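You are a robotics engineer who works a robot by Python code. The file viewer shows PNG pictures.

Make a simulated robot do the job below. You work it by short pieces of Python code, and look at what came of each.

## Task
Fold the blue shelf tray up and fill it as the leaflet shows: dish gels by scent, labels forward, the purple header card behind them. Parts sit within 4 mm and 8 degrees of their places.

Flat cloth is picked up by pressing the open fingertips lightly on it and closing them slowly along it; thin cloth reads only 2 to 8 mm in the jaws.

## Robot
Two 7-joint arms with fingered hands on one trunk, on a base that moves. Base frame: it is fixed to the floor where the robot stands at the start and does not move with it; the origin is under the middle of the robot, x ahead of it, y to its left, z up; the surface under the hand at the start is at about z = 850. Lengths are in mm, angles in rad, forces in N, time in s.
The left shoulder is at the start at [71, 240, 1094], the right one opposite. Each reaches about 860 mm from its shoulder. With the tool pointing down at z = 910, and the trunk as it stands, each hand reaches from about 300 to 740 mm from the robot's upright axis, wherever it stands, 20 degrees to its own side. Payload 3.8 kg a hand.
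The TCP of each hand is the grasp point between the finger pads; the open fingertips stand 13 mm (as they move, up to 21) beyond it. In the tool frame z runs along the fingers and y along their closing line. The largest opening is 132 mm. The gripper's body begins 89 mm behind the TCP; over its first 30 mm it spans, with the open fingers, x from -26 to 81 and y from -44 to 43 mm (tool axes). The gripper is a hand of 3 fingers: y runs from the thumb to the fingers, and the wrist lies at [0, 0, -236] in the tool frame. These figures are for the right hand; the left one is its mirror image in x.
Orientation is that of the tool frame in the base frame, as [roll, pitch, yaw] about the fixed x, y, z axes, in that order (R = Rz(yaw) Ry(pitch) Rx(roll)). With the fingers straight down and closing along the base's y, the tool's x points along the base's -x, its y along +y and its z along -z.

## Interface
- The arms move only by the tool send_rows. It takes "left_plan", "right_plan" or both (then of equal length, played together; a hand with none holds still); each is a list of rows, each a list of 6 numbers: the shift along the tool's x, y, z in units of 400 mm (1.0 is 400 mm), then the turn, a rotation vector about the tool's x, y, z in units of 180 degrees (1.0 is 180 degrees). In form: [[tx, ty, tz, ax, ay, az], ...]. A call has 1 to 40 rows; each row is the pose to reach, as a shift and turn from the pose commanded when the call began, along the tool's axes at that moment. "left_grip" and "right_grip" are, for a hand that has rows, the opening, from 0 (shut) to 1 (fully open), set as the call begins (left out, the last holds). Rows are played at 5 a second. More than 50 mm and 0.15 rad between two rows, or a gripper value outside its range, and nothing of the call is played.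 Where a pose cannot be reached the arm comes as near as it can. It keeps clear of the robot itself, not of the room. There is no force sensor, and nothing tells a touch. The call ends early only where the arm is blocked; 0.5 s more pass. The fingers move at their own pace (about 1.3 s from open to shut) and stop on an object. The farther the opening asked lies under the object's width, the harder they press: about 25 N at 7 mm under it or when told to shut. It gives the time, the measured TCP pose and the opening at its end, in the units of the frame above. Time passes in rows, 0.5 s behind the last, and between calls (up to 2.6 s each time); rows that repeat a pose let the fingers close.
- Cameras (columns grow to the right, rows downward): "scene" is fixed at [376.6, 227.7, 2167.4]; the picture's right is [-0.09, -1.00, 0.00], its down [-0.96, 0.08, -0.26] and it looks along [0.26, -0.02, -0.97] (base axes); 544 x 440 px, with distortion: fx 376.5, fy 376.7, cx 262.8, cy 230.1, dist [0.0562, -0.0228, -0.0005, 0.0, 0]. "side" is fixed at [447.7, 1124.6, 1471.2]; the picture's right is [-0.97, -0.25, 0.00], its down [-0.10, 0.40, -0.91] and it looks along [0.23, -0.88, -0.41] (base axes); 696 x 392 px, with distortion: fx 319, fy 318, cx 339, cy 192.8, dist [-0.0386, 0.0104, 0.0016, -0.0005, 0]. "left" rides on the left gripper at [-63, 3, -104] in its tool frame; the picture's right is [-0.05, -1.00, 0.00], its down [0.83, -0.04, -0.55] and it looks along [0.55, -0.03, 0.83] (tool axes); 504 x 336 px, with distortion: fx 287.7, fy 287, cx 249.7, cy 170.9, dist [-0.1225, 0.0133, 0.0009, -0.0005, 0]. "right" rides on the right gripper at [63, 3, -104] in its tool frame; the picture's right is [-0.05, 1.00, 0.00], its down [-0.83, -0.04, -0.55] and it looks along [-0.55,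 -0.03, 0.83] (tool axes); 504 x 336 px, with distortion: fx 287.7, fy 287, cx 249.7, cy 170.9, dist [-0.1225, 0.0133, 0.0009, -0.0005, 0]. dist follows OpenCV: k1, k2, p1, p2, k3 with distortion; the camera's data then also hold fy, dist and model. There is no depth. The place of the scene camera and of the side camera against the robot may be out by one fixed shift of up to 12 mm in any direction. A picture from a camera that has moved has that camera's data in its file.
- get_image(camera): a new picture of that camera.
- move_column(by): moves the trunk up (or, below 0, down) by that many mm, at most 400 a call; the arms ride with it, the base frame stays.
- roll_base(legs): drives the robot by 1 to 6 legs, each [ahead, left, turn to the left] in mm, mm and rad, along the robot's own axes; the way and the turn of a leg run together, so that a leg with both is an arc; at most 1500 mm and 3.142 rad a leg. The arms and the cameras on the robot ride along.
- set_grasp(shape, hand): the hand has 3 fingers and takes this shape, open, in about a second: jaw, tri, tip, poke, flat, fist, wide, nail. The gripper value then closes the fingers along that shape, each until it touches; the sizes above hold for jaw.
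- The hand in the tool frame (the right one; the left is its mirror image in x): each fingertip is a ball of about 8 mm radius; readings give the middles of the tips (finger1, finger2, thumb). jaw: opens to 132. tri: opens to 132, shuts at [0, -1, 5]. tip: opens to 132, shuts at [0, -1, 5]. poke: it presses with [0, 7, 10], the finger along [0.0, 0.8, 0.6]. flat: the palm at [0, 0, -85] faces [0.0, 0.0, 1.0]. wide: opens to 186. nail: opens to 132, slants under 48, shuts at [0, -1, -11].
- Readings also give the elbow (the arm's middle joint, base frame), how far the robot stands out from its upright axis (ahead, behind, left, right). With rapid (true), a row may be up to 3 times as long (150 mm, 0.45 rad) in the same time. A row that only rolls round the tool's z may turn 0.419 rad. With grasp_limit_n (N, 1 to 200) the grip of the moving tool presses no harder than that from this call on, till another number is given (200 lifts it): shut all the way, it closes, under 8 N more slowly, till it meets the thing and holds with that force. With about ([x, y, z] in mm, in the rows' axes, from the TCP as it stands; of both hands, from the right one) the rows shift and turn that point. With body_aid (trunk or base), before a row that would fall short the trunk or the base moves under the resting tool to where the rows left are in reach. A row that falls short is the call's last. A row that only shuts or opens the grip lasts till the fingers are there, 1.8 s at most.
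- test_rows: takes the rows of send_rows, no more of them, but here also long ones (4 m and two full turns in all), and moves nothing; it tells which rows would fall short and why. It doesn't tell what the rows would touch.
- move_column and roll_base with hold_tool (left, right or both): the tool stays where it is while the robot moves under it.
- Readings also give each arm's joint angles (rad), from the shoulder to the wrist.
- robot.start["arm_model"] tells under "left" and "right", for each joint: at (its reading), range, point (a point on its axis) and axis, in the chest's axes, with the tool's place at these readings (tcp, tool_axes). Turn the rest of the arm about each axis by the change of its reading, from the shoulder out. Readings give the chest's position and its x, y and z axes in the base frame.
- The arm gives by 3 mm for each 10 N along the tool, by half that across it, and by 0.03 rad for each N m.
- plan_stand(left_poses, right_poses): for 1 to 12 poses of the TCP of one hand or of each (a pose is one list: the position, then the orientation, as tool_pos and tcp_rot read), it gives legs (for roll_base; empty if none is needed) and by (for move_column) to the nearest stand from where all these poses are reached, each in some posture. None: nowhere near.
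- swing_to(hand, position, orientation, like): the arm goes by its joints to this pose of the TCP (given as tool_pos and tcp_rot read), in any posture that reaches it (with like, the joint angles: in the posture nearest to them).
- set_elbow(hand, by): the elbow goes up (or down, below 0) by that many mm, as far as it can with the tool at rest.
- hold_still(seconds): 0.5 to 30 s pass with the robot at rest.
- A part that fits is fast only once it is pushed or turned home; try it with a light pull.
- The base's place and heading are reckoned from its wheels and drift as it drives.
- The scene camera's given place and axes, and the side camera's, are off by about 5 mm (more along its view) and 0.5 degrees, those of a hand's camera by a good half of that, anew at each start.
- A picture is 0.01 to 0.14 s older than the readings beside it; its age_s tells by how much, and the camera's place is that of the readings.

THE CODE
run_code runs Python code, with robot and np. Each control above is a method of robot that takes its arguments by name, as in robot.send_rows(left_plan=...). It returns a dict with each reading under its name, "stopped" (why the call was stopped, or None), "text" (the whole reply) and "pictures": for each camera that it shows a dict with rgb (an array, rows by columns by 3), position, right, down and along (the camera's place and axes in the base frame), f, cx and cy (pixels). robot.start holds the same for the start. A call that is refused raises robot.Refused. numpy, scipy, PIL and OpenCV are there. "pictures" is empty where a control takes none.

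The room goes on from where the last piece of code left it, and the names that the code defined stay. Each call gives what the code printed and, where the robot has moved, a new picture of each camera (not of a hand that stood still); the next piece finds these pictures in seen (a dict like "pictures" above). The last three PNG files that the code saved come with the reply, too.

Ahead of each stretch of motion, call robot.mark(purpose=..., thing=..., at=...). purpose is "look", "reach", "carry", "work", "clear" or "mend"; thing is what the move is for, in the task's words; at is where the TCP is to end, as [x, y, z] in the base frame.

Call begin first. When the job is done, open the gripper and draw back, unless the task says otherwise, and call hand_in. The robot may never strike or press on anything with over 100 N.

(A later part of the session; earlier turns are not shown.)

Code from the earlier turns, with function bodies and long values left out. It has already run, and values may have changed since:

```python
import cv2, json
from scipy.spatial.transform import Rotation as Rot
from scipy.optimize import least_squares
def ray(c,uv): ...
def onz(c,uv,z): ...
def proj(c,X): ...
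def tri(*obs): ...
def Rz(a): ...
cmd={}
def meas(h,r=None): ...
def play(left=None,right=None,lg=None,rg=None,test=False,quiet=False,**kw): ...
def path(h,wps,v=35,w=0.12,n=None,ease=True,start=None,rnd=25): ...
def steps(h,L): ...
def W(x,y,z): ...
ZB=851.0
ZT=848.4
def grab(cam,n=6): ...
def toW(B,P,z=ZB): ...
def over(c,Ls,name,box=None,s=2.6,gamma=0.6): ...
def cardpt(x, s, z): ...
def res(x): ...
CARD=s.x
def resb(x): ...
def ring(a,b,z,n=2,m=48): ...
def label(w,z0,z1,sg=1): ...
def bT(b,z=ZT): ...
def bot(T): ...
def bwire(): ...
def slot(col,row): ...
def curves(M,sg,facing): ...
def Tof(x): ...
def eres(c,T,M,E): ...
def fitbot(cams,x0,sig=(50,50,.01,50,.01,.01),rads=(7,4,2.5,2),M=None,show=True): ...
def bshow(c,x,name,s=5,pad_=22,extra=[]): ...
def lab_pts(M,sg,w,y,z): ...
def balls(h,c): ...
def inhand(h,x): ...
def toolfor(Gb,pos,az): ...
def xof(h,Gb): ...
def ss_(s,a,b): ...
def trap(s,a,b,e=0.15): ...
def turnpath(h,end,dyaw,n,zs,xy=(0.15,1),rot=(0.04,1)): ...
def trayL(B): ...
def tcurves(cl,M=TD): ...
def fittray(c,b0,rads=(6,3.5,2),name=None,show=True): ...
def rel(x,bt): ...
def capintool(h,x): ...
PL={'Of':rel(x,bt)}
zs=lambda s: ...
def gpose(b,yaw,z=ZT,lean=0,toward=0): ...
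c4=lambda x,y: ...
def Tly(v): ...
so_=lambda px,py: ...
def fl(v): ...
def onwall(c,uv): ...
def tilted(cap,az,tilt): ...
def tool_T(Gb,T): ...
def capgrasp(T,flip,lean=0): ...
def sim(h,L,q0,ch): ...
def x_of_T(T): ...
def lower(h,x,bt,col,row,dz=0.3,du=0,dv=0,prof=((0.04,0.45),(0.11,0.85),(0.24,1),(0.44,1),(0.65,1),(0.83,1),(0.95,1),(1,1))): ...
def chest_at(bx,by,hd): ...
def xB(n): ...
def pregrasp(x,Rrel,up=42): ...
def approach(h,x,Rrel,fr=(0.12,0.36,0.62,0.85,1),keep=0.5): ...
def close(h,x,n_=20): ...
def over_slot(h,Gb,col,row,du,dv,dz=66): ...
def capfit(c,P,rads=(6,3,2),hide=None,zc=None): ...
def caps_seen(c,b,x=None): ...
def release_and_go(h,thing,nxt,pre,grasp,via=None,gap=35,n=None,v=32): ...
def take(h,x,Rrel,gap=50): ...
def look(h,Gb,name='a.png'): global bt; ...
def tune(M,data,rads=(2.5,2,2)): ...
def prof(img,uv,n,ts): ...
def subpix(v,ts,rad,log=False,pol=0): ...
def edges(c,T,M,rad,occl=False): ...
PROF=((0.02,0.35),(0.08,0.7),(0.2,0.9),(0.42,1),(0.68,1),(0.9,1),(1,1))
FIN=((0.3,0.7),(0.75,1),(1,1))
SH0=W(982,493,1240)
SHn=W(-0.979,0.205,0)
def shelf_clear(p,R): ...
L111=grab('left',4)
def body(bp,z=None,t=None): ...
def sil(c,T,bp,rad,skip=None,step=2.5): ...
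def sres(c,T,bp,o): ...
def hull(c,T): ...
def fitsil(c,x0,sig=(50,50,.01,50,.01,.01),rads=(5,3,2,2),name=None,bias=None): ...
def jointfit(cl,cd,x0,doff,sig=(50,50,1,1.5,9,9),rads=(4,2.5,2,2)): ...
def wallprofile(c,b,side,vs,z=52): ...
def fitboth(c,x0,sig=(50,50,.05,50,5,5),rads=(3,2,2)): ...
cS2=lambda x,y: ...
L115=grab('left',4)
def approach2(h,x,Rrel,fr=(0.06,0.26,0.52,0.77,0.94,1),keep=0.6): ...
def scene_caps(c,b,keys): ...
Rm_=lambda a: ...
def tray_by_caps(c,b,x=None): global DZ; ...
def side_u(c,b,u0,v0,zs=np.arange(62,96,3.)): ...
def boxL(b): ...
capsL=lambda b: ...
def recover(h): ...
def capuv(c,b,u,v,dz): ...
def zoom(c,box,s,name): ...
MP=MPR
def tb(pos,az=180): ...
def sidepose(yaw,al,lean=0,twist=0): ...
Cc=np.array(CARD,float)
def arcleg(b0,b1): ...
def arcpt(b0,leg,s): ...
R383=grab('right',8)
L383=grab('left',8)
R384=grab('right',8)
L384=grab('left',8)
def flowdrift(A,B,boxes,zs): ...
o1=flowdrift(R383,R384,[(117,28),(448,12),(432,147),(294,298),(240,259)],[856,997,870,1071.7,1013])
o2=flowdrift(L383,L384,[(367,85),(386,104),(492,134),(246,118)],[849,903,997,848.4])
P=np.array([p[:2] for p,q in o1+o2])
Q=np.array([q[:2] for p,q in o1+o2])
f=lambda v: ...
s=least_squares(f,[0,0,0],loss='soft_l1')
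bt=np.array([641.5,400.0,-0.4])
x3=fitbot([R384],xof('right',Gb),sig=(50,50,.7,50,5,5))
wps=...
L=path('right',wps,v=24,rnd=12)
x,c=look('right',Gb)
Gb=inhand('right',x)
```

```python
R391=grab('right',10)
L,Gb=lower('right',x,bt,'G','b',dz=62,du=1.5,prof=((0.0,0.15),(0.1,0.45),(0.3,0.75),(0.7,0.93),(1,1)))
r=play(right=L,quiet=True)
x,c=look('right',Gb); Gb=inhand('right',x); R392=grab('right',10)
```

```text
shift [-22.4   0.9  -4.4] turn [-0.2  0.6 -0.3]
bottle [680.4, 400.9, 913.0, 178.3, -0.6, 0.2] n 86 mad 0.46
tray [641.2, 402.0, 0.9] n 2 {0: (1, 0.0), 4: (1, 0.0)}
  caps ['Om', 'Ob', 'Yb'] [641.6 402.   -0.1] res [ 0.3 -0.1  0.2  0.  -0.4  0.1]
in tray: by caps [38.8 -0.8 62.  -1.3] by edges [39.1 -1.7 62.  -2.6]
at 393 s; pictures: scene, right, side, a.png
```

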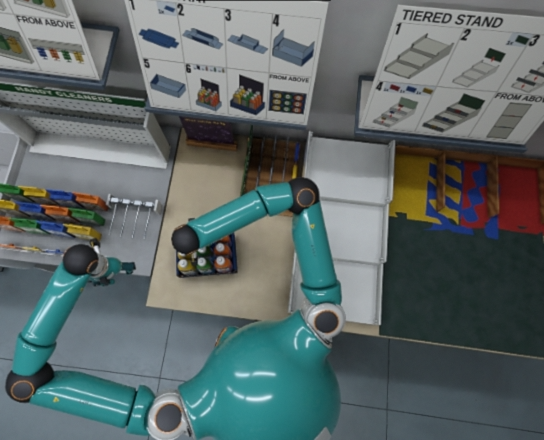

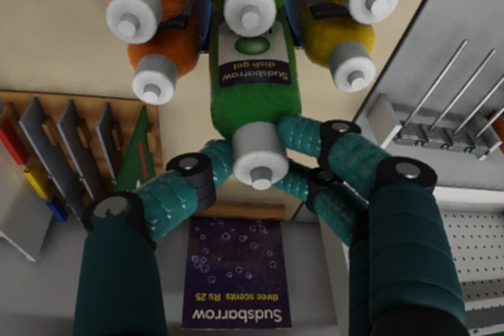

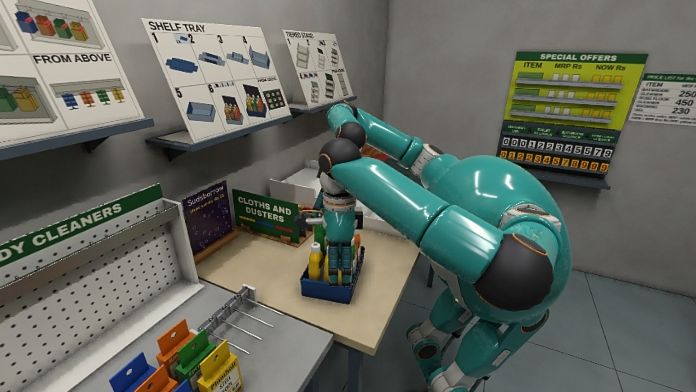

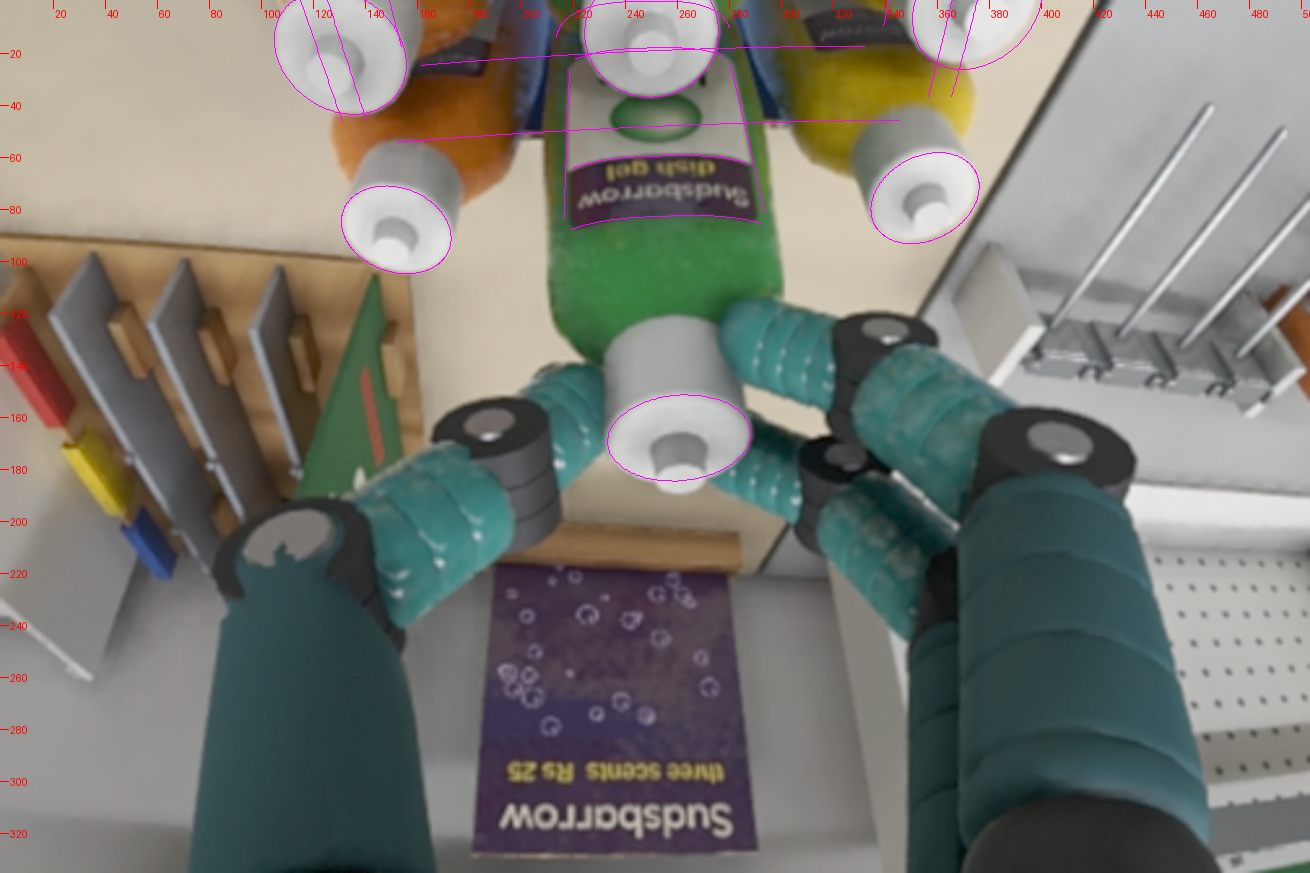

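```python
def camR(c): return np.c_[c['right'],c['down'],c['along']]
def transfer(x,cA,cB):
    T=Tof(x); M=camR(cB)@camR(cA).T; pos=cB['position']+M@(T[0]-cA['position']); Rb=M@T[1]
    az=np.degrees(np.arctan2(Rb[1,0],Rb[0,0])); rvv=np.degrees(Rot.from_matrix(Rb@Rz(az).T).as_rotvec()); return np.r_[pos,az,rvv[:2]]
xa=fitbot([R391],[705.3,401.4,917.4,179.9,0.2,-0.6],sig=(50,50,.3,50,5,5))
xs=[transfer(xa,R391,R392)]
for cA,x0 in ((R384,[721.4,220.1,930.9,178.9,-1.3,-1.6]),(R383,[722.0,232.0,931.6,179.6,-0.9,-1.2])):
    xs.append(transfer(fitbot([cA],x0,sig=(50,50,.3,50,5,5)),cA,R392))
for x_ in xs: print(np.round(x_,1),rel(x_,bt))
a=cv2.cvtColor(np.clip(R391['rgb'],0,255).astype('u1'),cv2.COLOR_RGB2GRAY); b=cv2.cvtColor(np.clip(R392['rgb'],0,255).astype('u1'),cv2.COLOR_RGB2GRAY)
pts=np.float32([[[230,75]],[[275,73]],[[252,64]],[[262,180]]]); print(cv2.calcOpticalFlowPyrLK(a,b,pts,None,winSize=(15,15),maxLevel=0)[0]-pts)
```

```text
bottle [705.3, 401.5, 917.4, 180.1, 0.3, -0.6] n 104 mad 0.30
bottle [721.4, 220.1, 930.9, 178.9, -1.3, -1.6] n 105 mad 0.34
bottle [722.0, 232.0, 931.6, 179.6, -0.9, -1.2] n 104 mad 0.35
[680.5 402.  913.4 179.6  -0.1  -0.1] [39.   0.2 62.4 -0. ]
[679.3 401.5 913.4 179.2  -0.3   0.5] [37.7 -0.2 62.4 -0.4]
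[678.7 401.5 913.3 179.2  -0.3   0.8] [37.2 -0.3 62.3 -0.4]
[[[ 0.  -0. ]]

 [[-0.   0. ]]

 [[-0.  -0.1]]

 [[ 0.   0. ]]]
at 393 s; pictures: none, as the robot has not moved
```

```python
x=xs[0]
L,Gb=lower('right',x,bt,'G','b',dz=7,du=0.8,prof=PROF)
r=play(right=L,quiet=True)
c=grab('right',8); x=transfer(xa,R391,c); bc=tray_by_caps(c,bt,x); bt=bc; print(rel(x,bt),np.round(x,1),meas('right')[0]-cmd['right'][0])
b=cv2.cvtColor(np.clip(c['rgb'],0,255).astype('u1'),cv2.COLOR_RGB2GRAY); print(cv2.calcOpticalFlowPyrLK(a,b,pts,None,winSize=(15,15),maxLevel=0)[0].reshape(-1,2)-pts.reshape(-1,2))
def showall(c,x,name='a.png',box=None,s=2.6):
    T=Tof(x); sg,fa,_=edges(c,T,MP,2); Ls=[T[0]+C@T[1].T for C in curves(MP,sg,fa)]
    for k in PL: Ls.append(toW(bt,(*PL[k][:2],0.3+DZ))+ring(12.1,12.1,MP['hc']))
    over(c,Ls,name,box,s)
showall(c,x); R394=c
```

```text
shift [ -1.   -0.4 -55.4] turn [0.1 0.1 0. ]
  caps ['Om', 'Gm', 'Ob', 'Ym'] [641.1 401.6  -0.5] res [ 0.3 -0.   0.2  0.1  0.1  0.1 -0.6 -0.2]
[38.   0.5  6.1 -0.1] [679.1 401.8 857.1 179.5  -0.1  -0.1] [-0.2  0.6 -0.5]
[[ -1.4  13.7]
 [-12.4  25.6]
 [ 19.1  23.7]
 [ -0.5   0.5]]
at 394 s; pictures: scene, right, side, a.png
```

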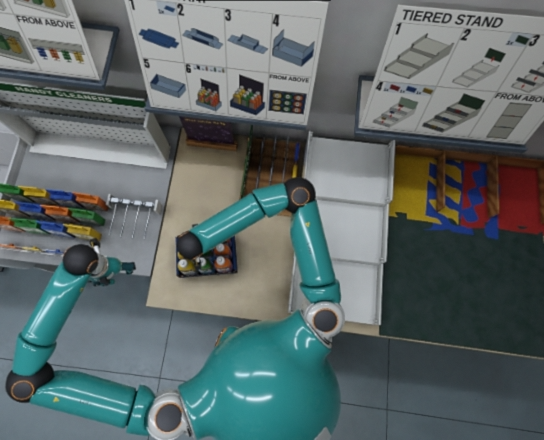

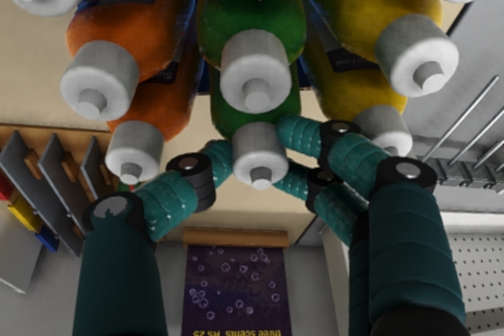

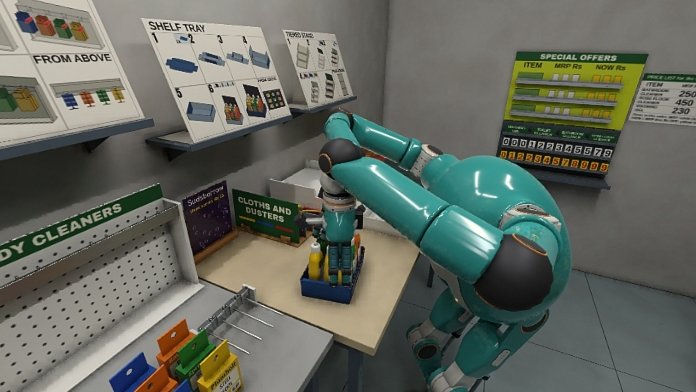

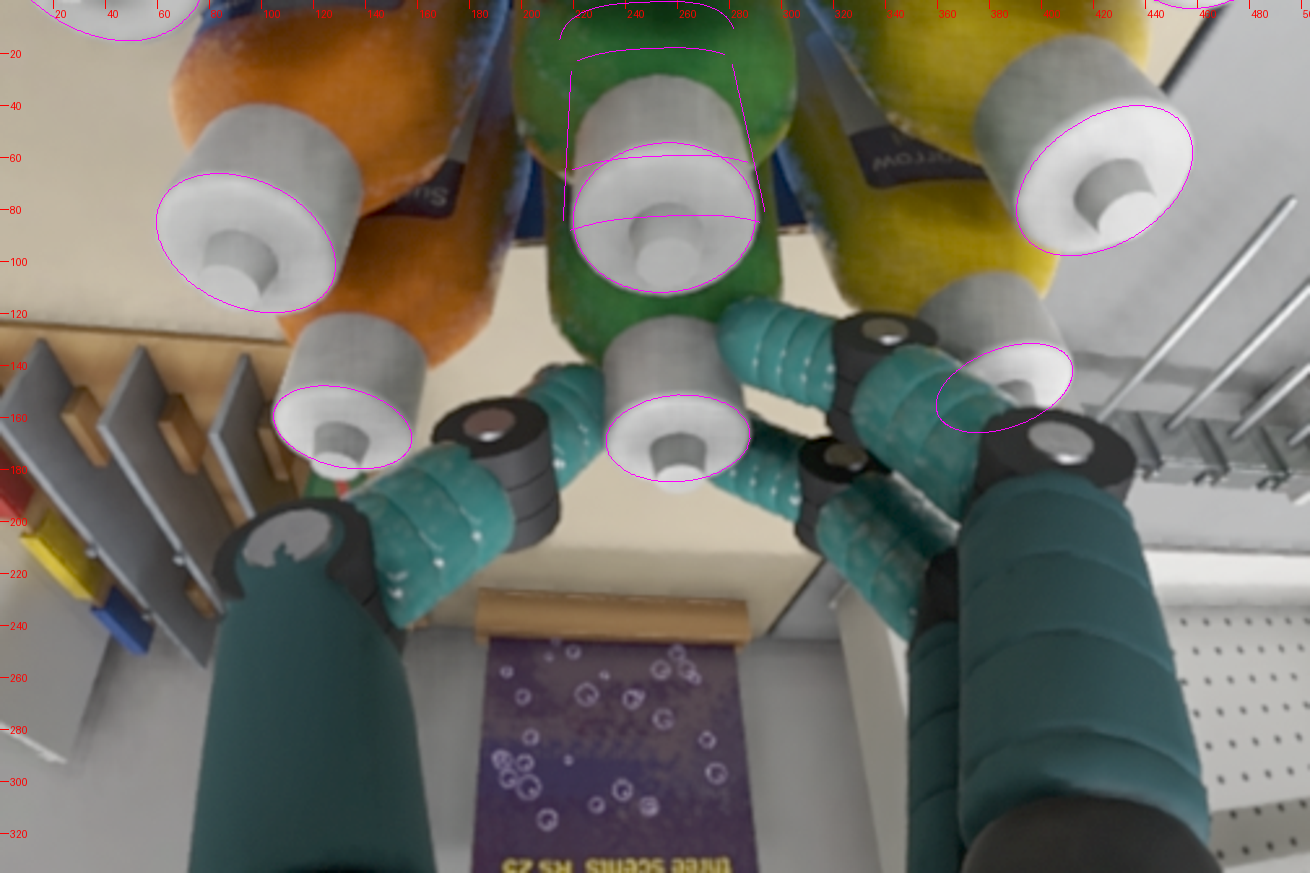

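```python
L,Gb=lower('right',x,bt,'G','b',dz=-0.2,du=0,prof=FIN)
r=play(right=L,quiet=True)
c=grab('right',8); x=transfer(xa,R391,c); bc=tray_by_caps(c,bt,x); bt=bc; print(rel(x,bt),np.round(x,1),meas('right')[0]-cmd['right'][0])
print(capuv(c,bt,37,0,DZ)); showall(c,x,box=(100,20,420,220),s=4); R395=c
```

```text
shift [-0.7 -0.7 -6.3] turn [0.1 0.1 0.1]
  caps ['Om', 'Ym'] [642.  401.1  -0.1] res [ 0.5  0.  -0.5 -0. ]
[36.6 -0.9  0.2 -0.1] [678.6 399.9 851.2 179.5  -0.2   0.1] [-1.2 -0.8 -1.2]
(array([36.5, -0.2]), 21, np.float64(0.21))
at 395 s; pictures: scene, right, side, a.png
```

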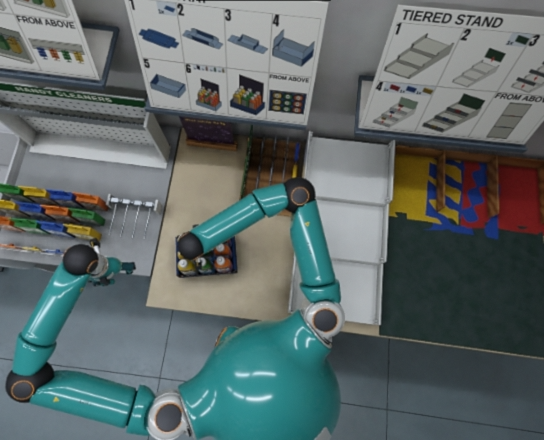

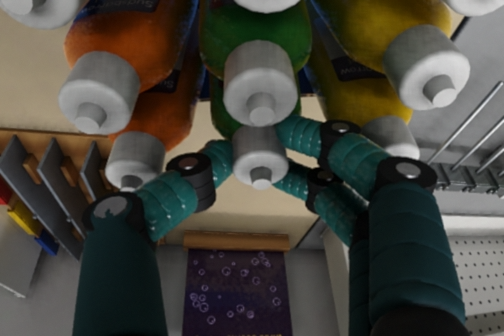

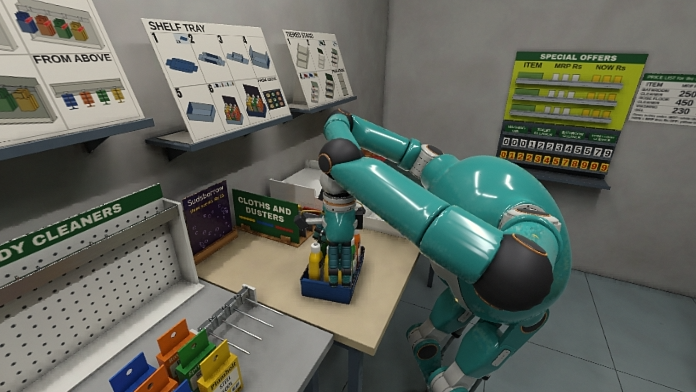

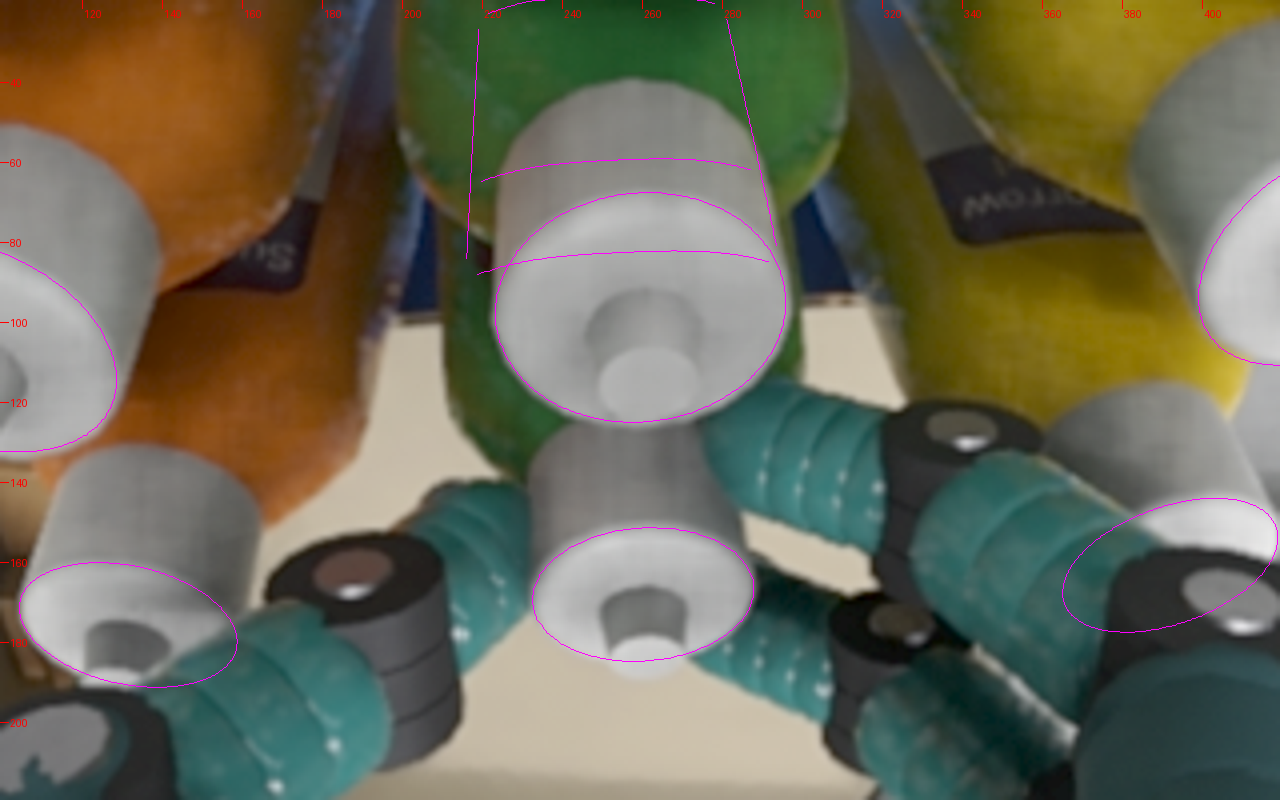

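```python
p,R=cmd['right']
robot.mark(purpose='clear',thing='last green dish gel',at=(p+W(0,0,60)).tolist())
r=play(right=[(p,R)],rg=34/132,quiet=True)
c=grab('right',8); bc=tray_by_caps(c,bt); bt=bc
print(capuv(c,bt,37,0,DZ)); showall(c,x,box=(100,20,420,220),s=4); R396=c
```

```text
caps ['Om', 'Gm', 'Ym'] [642.3 401.3  -0.2] res [ 0.5 -0.   0.1  0.2 -0.6 -0.1]
(array([36.3,  1.3]), 32, np.float64(0.33))
at 397 s; pictures: scene, right, side, a.png
```

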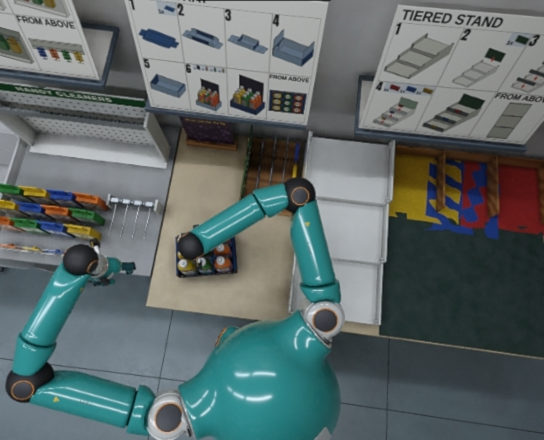

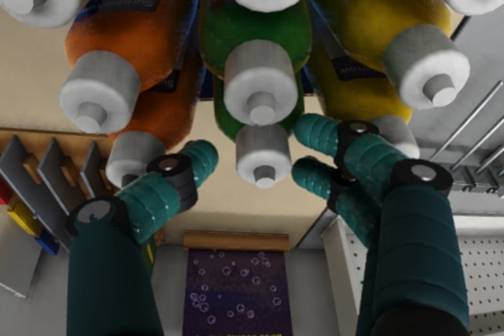

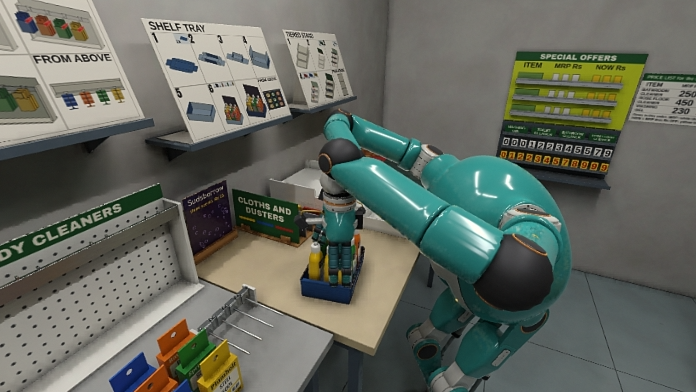

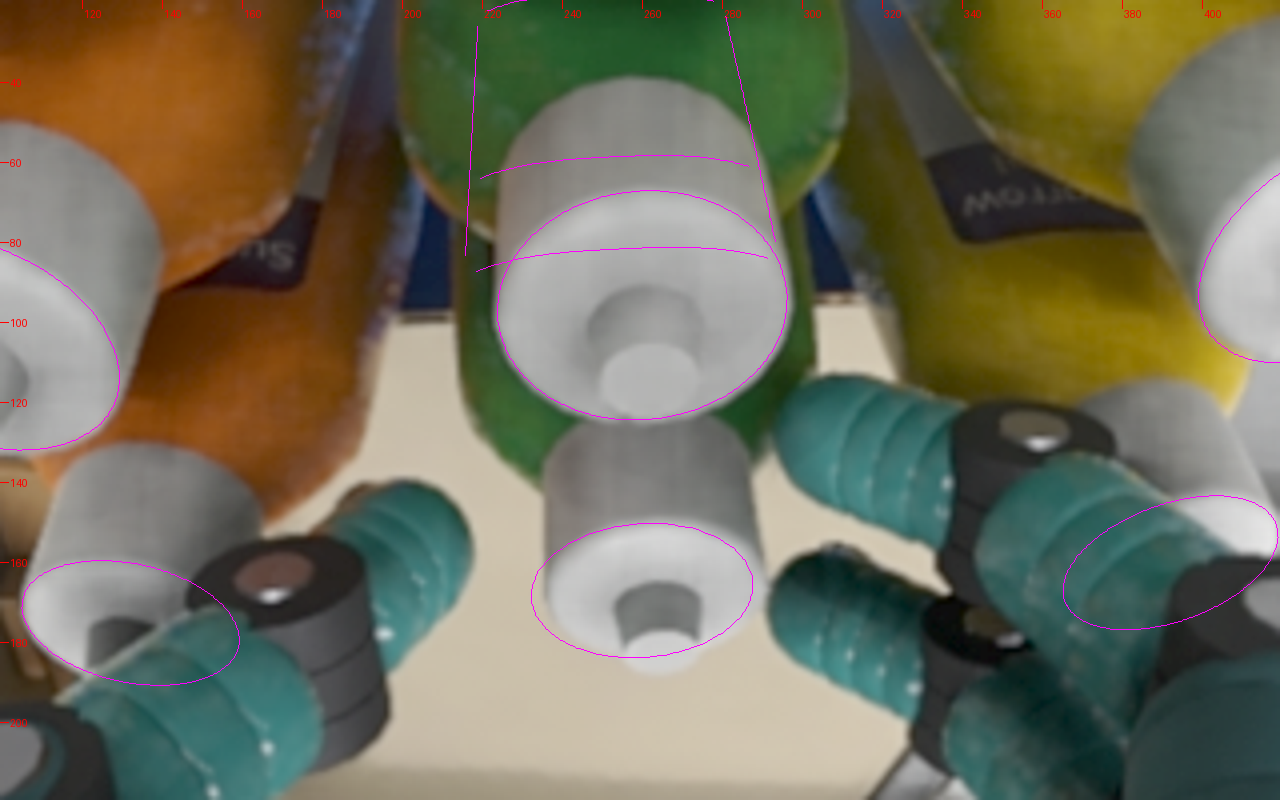

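```python
PL['Gb']=np.array([36.1,1.3,0.3,-0.1]); PL['Ym'][0]=-7.6
gc=lambda c_,box,s,name:over(c_,[np.array([cardpt(Cc,s_,z) for s_,z in ((-1,0),(1,0),(1,223.3),(-1,223.3),(-1,0))])],name,box,s)
gc(R392,(170,190,330,336),7,'a.png'); gc(R396,(150,205,350,290),7,'b.png'); gc(R384,(230,170,370,310),7,'c.png')
```

```text
at 397 s; pictures: a.png, b.png, c.png
```

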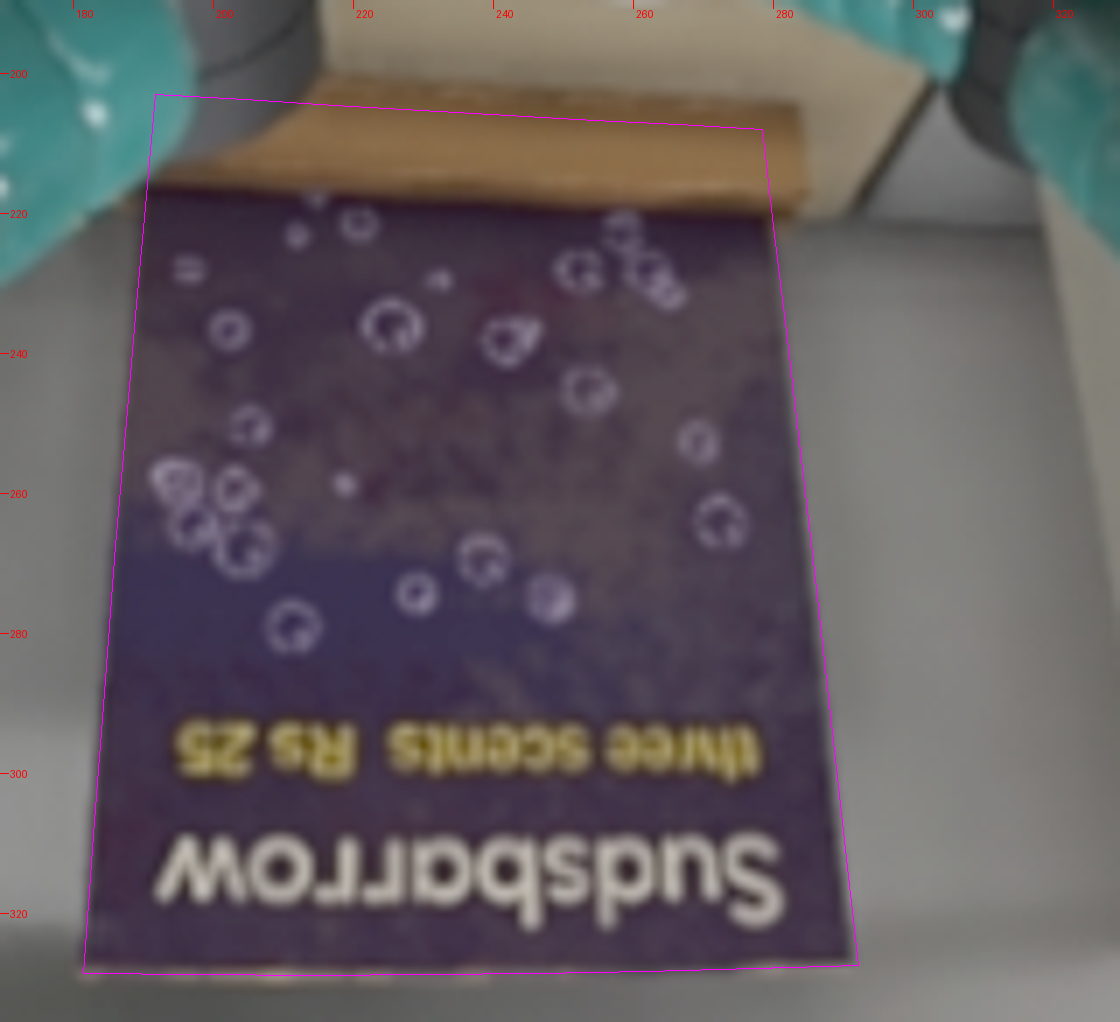

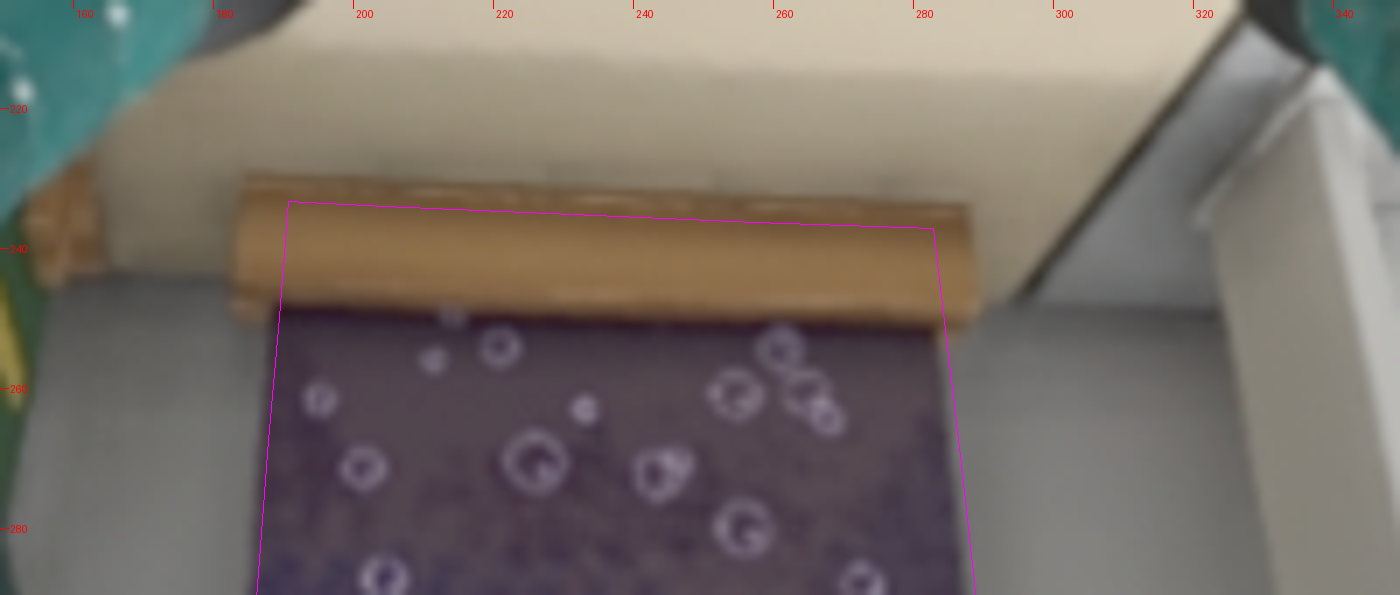

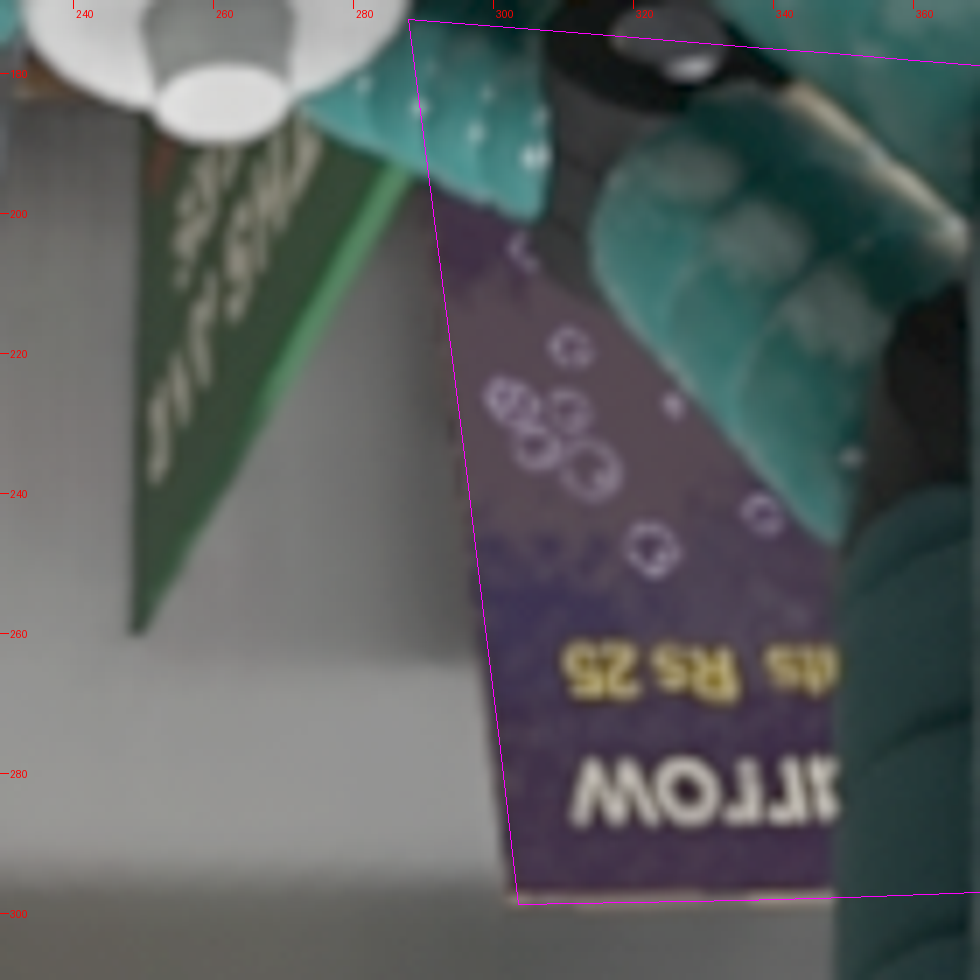

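```python
def cfr(P,C=None):
    C=Cc if C is None else C
    return np.round(Rz(-C[2])@(np.array(P)-W(C[0],C[1],ZT)),1)   # (behind, left, up) from the card's foot centre
for c_,pp in ((R396,[(158,243.6),(170,244),(181,244.3),(291,247.3),(294.5,247.3),(305,248),(320,248.7)]),(R392,[(286,220.8),(291,220.8),(300,221.3),(315,222)])):
    for uv in pp: print(uv,cfr(onz(c_,np.array(uv,float),ZT)))
print('holder')
for uv,z in (((184.5,229.3),ZT),((288,233.8),ZT),((182.5,247),ZT+28),((289.5,249.5),ZT+28),((183,250.5),ZT+28),((289,253),ZT+28),((240,250),ZT+28)): print(uv,cfr(onz(R396,np.array(uv,float),z)))
print('L115')
for uv,z in (((490,48),ZT),((500,44),ZT),((280,148),ZT),((288,144),ZT)): print(uv,cfr(onz(L115,np.array(uv,float),z)))
print('L111')
for uv,z in (((97,9),ZT),((50,38),ZT),((2,65),ZT)): print(uv,cfr(onz(L111,np.array(uv,float),z)))
over(L115,[],'a.png',(420,0,504,80),11); over(L111,[],'b.png',(0,0,200,90),6); over(R391,[],'c.png',(0,170,200,336),6)
```

```text
(158, 243.6) [  56.4 -149.3    0. ]
(170, 244) [  55.3 -126.1    0. ]
(181, 244.3) [  54.  -104.8    0. ]
(291, 247.3) [ 49.1 117.1   0. ]
(294.5, 247.3) [ 48.7 124.5   0. ]
(305, 248) [ 51.2 148.3   0. ]
(320, 248.7) [ 53.5 182.8   0. ]
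(286, 220.8) [ 54.4 117.8   0. ]
(291, 220.8) [ 53.4 128.9   0. ]
(300, 221.3) [ 54.  149.9   0. ]
(315, 222) [ 54.4 185.5   0. ]
holder
(184.5, 229.3) [-15.7 -97.1   0. ]
(288, 233.8) [-15.7  91.7   0. ]
(182.5, 247) [ -3.  -98.3  28. ]
(289.5, 249.5) [-8.7 93.5 28. ]
(183, 250.5) [ 13.6 -97.7  28. ]
(289, 253) [ 8.8 97.7 28. ]
(240, 250) [ 0.4  3.5 28. ]
L115
(490, 48) [ 53.2 108.2   0. ]
(500, 44) [ 54.1 118.    0. ]
(280, 148) [  52.3 -140.3    0. ]
(288, 144) [  52.1 -127.6    0. ]
L111
(97, 9) [ 53.6 130.3   0. ]
(50, 38) [ 51.6 189.1   0. ]
(2, 65) [ 54.3 254.8   0. ]
at 397 s; pictures: a.png, b.png, c.png
```

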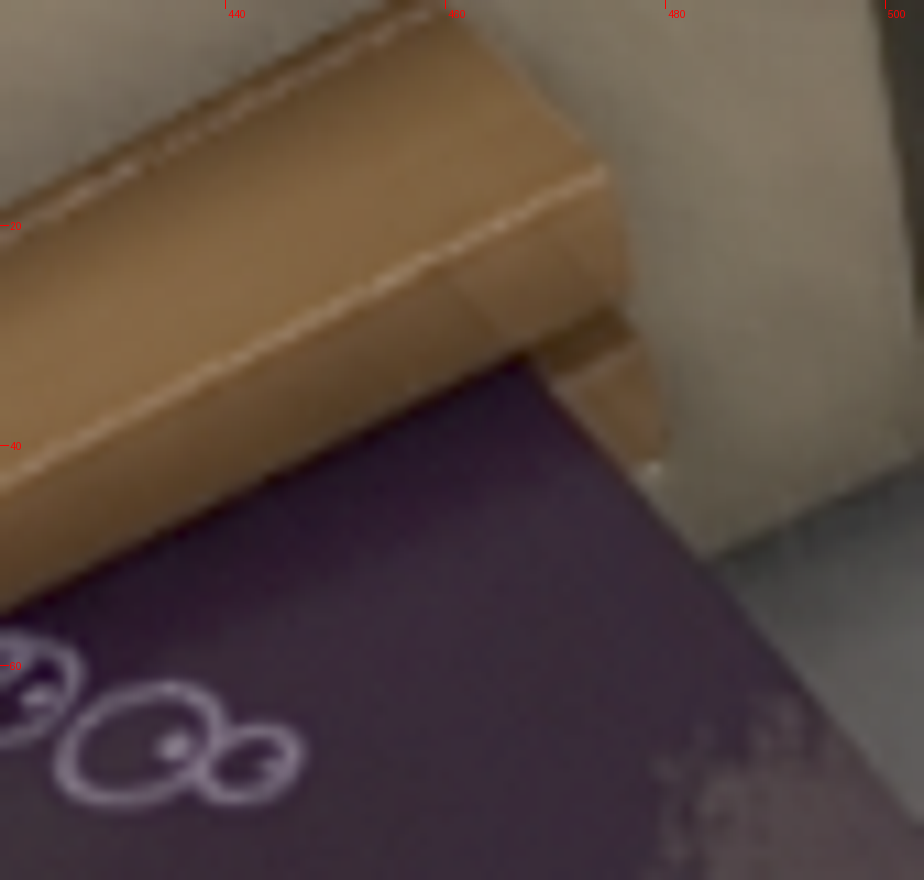

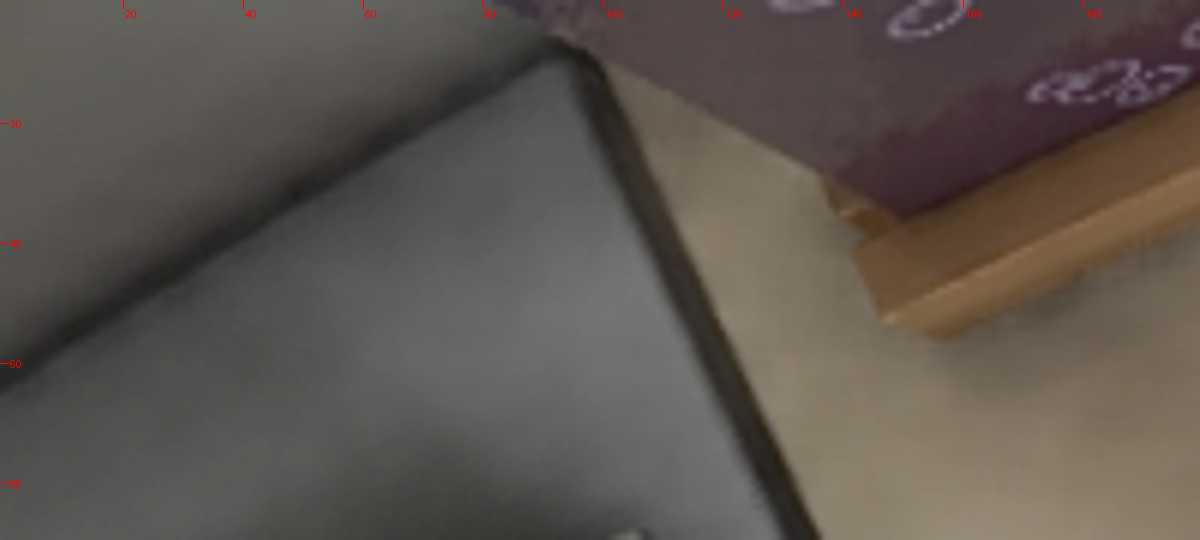

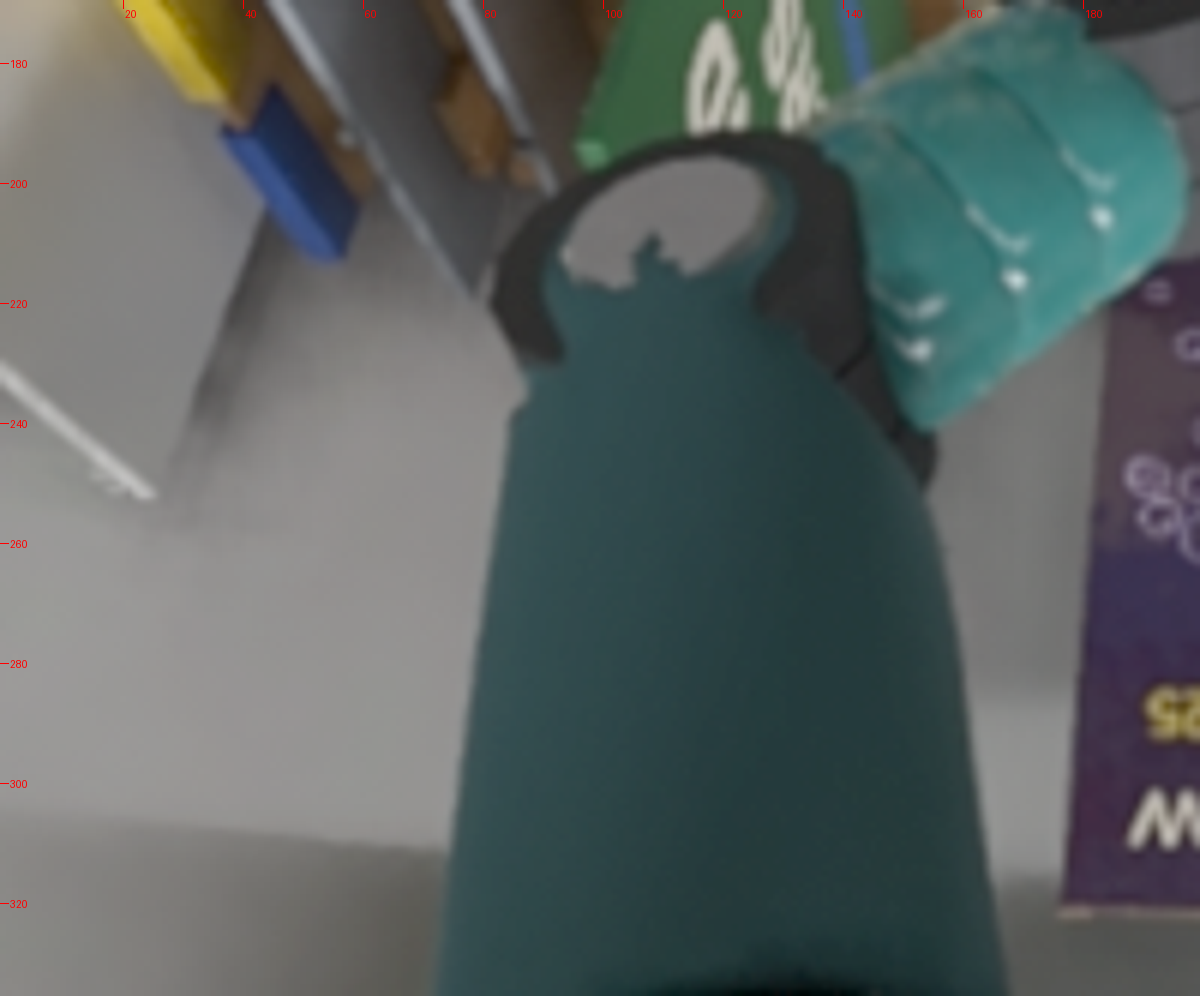

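```python
S=grab('scene',8); D=grab('side',12)
over(D,[],'a.png',(130,100,310,200),7,0.5); over(S,[],'b.png',(130,40,400,160),5,0.6); over(D,[],'c.png',(0,100,180,180),7,0.5)
print(SH0,SHn)
```

```text
[ 982.  493. 1240.] [-1.   0.2  0. ]
at 397 s; pictures: a.png, b.png, c.png
```

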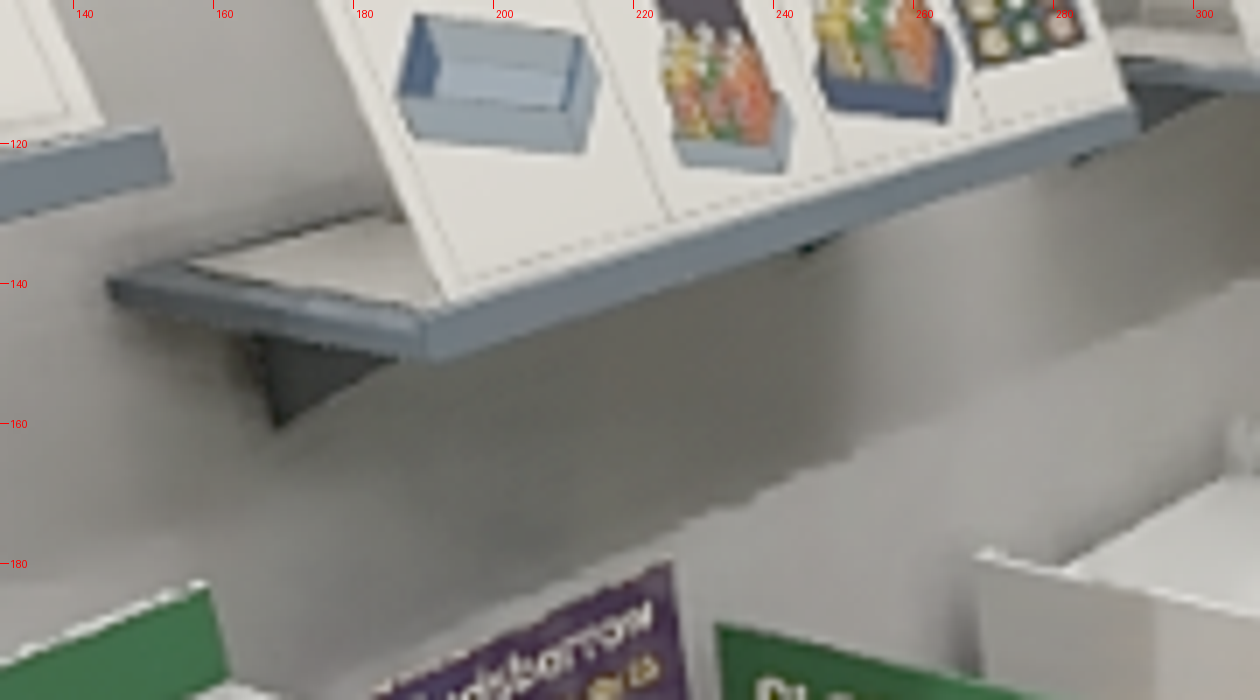

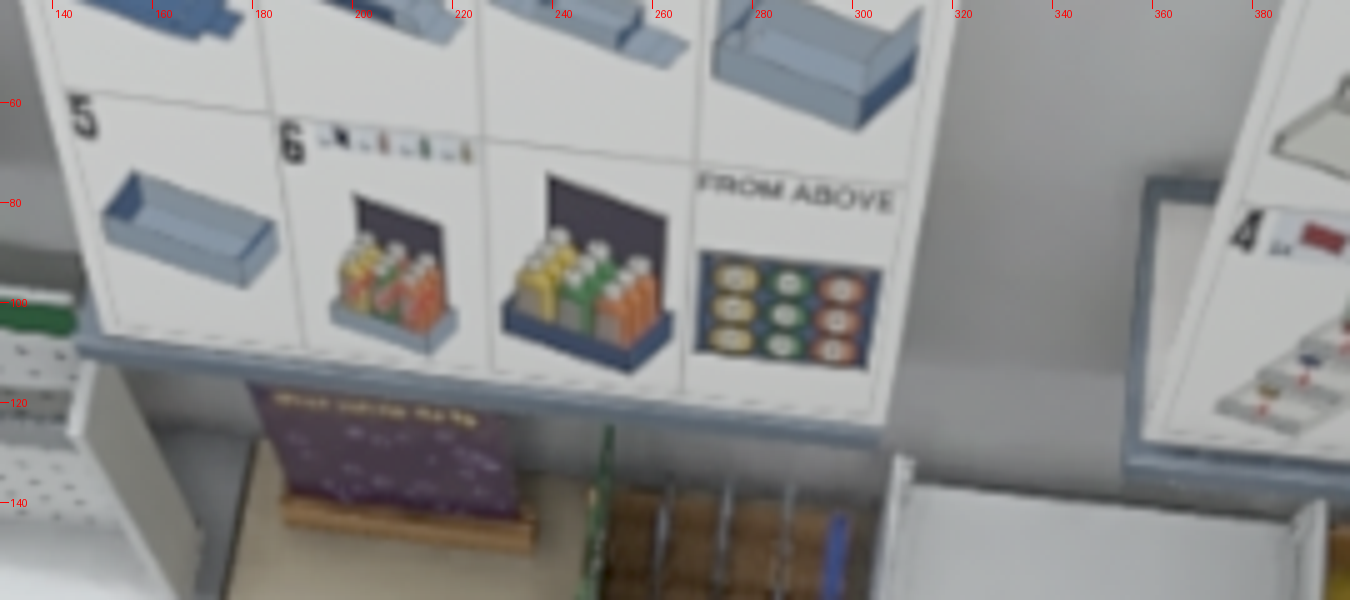

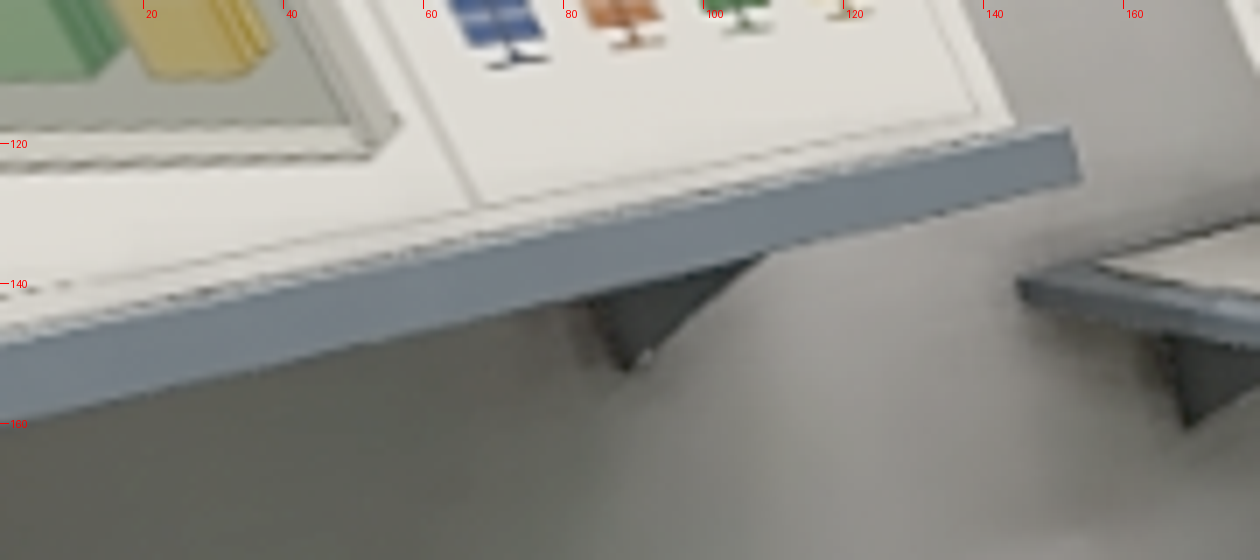

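```python
def onwall(c,uv,d=57,C=None):
    C=CARD if C is None else C
    n=Rz(C[2])@W(1,0,0); r_=ray(c,np.array(uv,float)); r_=r_[1] if isinstance(r_,tuple) else r_
    t=(d-(c['position']-W(C[0],C[1],0))@n)/(r_@n); return c['position']+t*r_
for d in (54,60,66):
    for nm,uv in (('left tip',(169.3,161)),('right tip',(244.5,136.3)),('next tip',(283,123.5)),('shelf back-left low',(145.5,142.3)),('stand top',(270,178.5)),('bracket edge',(186.5,150.5))):
        P=onwall(D,uv,d); print(d,nm,np.round(P),cfr(P,CARD))
P=tri([S,D],[np.array((145.5,111.)),np.array((190.7,151.))]); print(P)
P=tri([S,D],[np.array((306,128.5)),np.array((292.3,118.5))]); print(P)
P=tri([S,D],[np.array((310.5,92.5+39)),np.array((270,178.5))]); print(P)
```

```text
54 left tip [1138.  404. 1171.] [ 54.   53.8 322.3]
54 right tip [1071.   90. 1169.] [  54.  -266.8  320.8]
54 next tip [1020. -148. 1169.] [  54.  -511.1  321.1]
54 shelf back-left low [1150.  459. 1241.] [ 54.  110.2 392.5]
54 stand top [1046.  -30.  955.] [  54.  -389.9  106.8]
54 bracket edge [1125.  342. 1185.] [ 54.  -10.  336.4]
60 left tip [1143.  399. 1169.] [ 60.   49.8 320.1]
60 right tip [1076.   83. 1167.] [  60.  -273.2  318.7]
60 next tip [1024. -158. 1167.] [  60.  -519.3  318.9]
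60 shelf back-left low [1155.  454. 1239.] [ 60.  106.5 390.9]
60 stand top [1050.  -38.  951.] [  60.  -397.2  103.1]
60 bracket edge [1130.  336. 1183.] [ 60.  -14.6 334.4]
66 left tip [1148.  394. 1166.] [ 66.   45.7 318. ]
66 right tip [1080.   75. 1165.] [  66.  -279.6  316.5]
66 next tip [1029. -167. 1165.] [  66.  -527.4  316.8]
66 shelf back-left low [1160.  449. 1238.] [ 66.  102.8 389.3]
66 stand top [1054.  -47.  948.] [  66.  -404.5   99.4]
66 bracket edge [1135.  330. 1181.] [ 66.  -19.1 332.4]
Traceback (most recent call last):
  File "code243", line 8, in <module>
    P=tri([S,D],[np.array((145.5,111.)),np.array((190.7,151.))]); print(P)
  File "code3", line 20, in tri
    o,d=ray(c,uv); M=np.eye(3)-np.outer(d,d); A+=M;b+=M@o; rs.append((o,M))
        ~~~^^^^^^
  File "code3", line 10, in ray
    p=cv2.undistortPointsIter(np.array([[uv]],float),Kof(c),np.array(c['dist'],float),None,None,(3,50,1e-9))[0,0]
                              ~~~~~~~~^^^^^^^^^^^^^^
TypeError: float() argument must be a string or a real number, not 'dict'
at 397 s; pictures: none, as the robot has not moved
```

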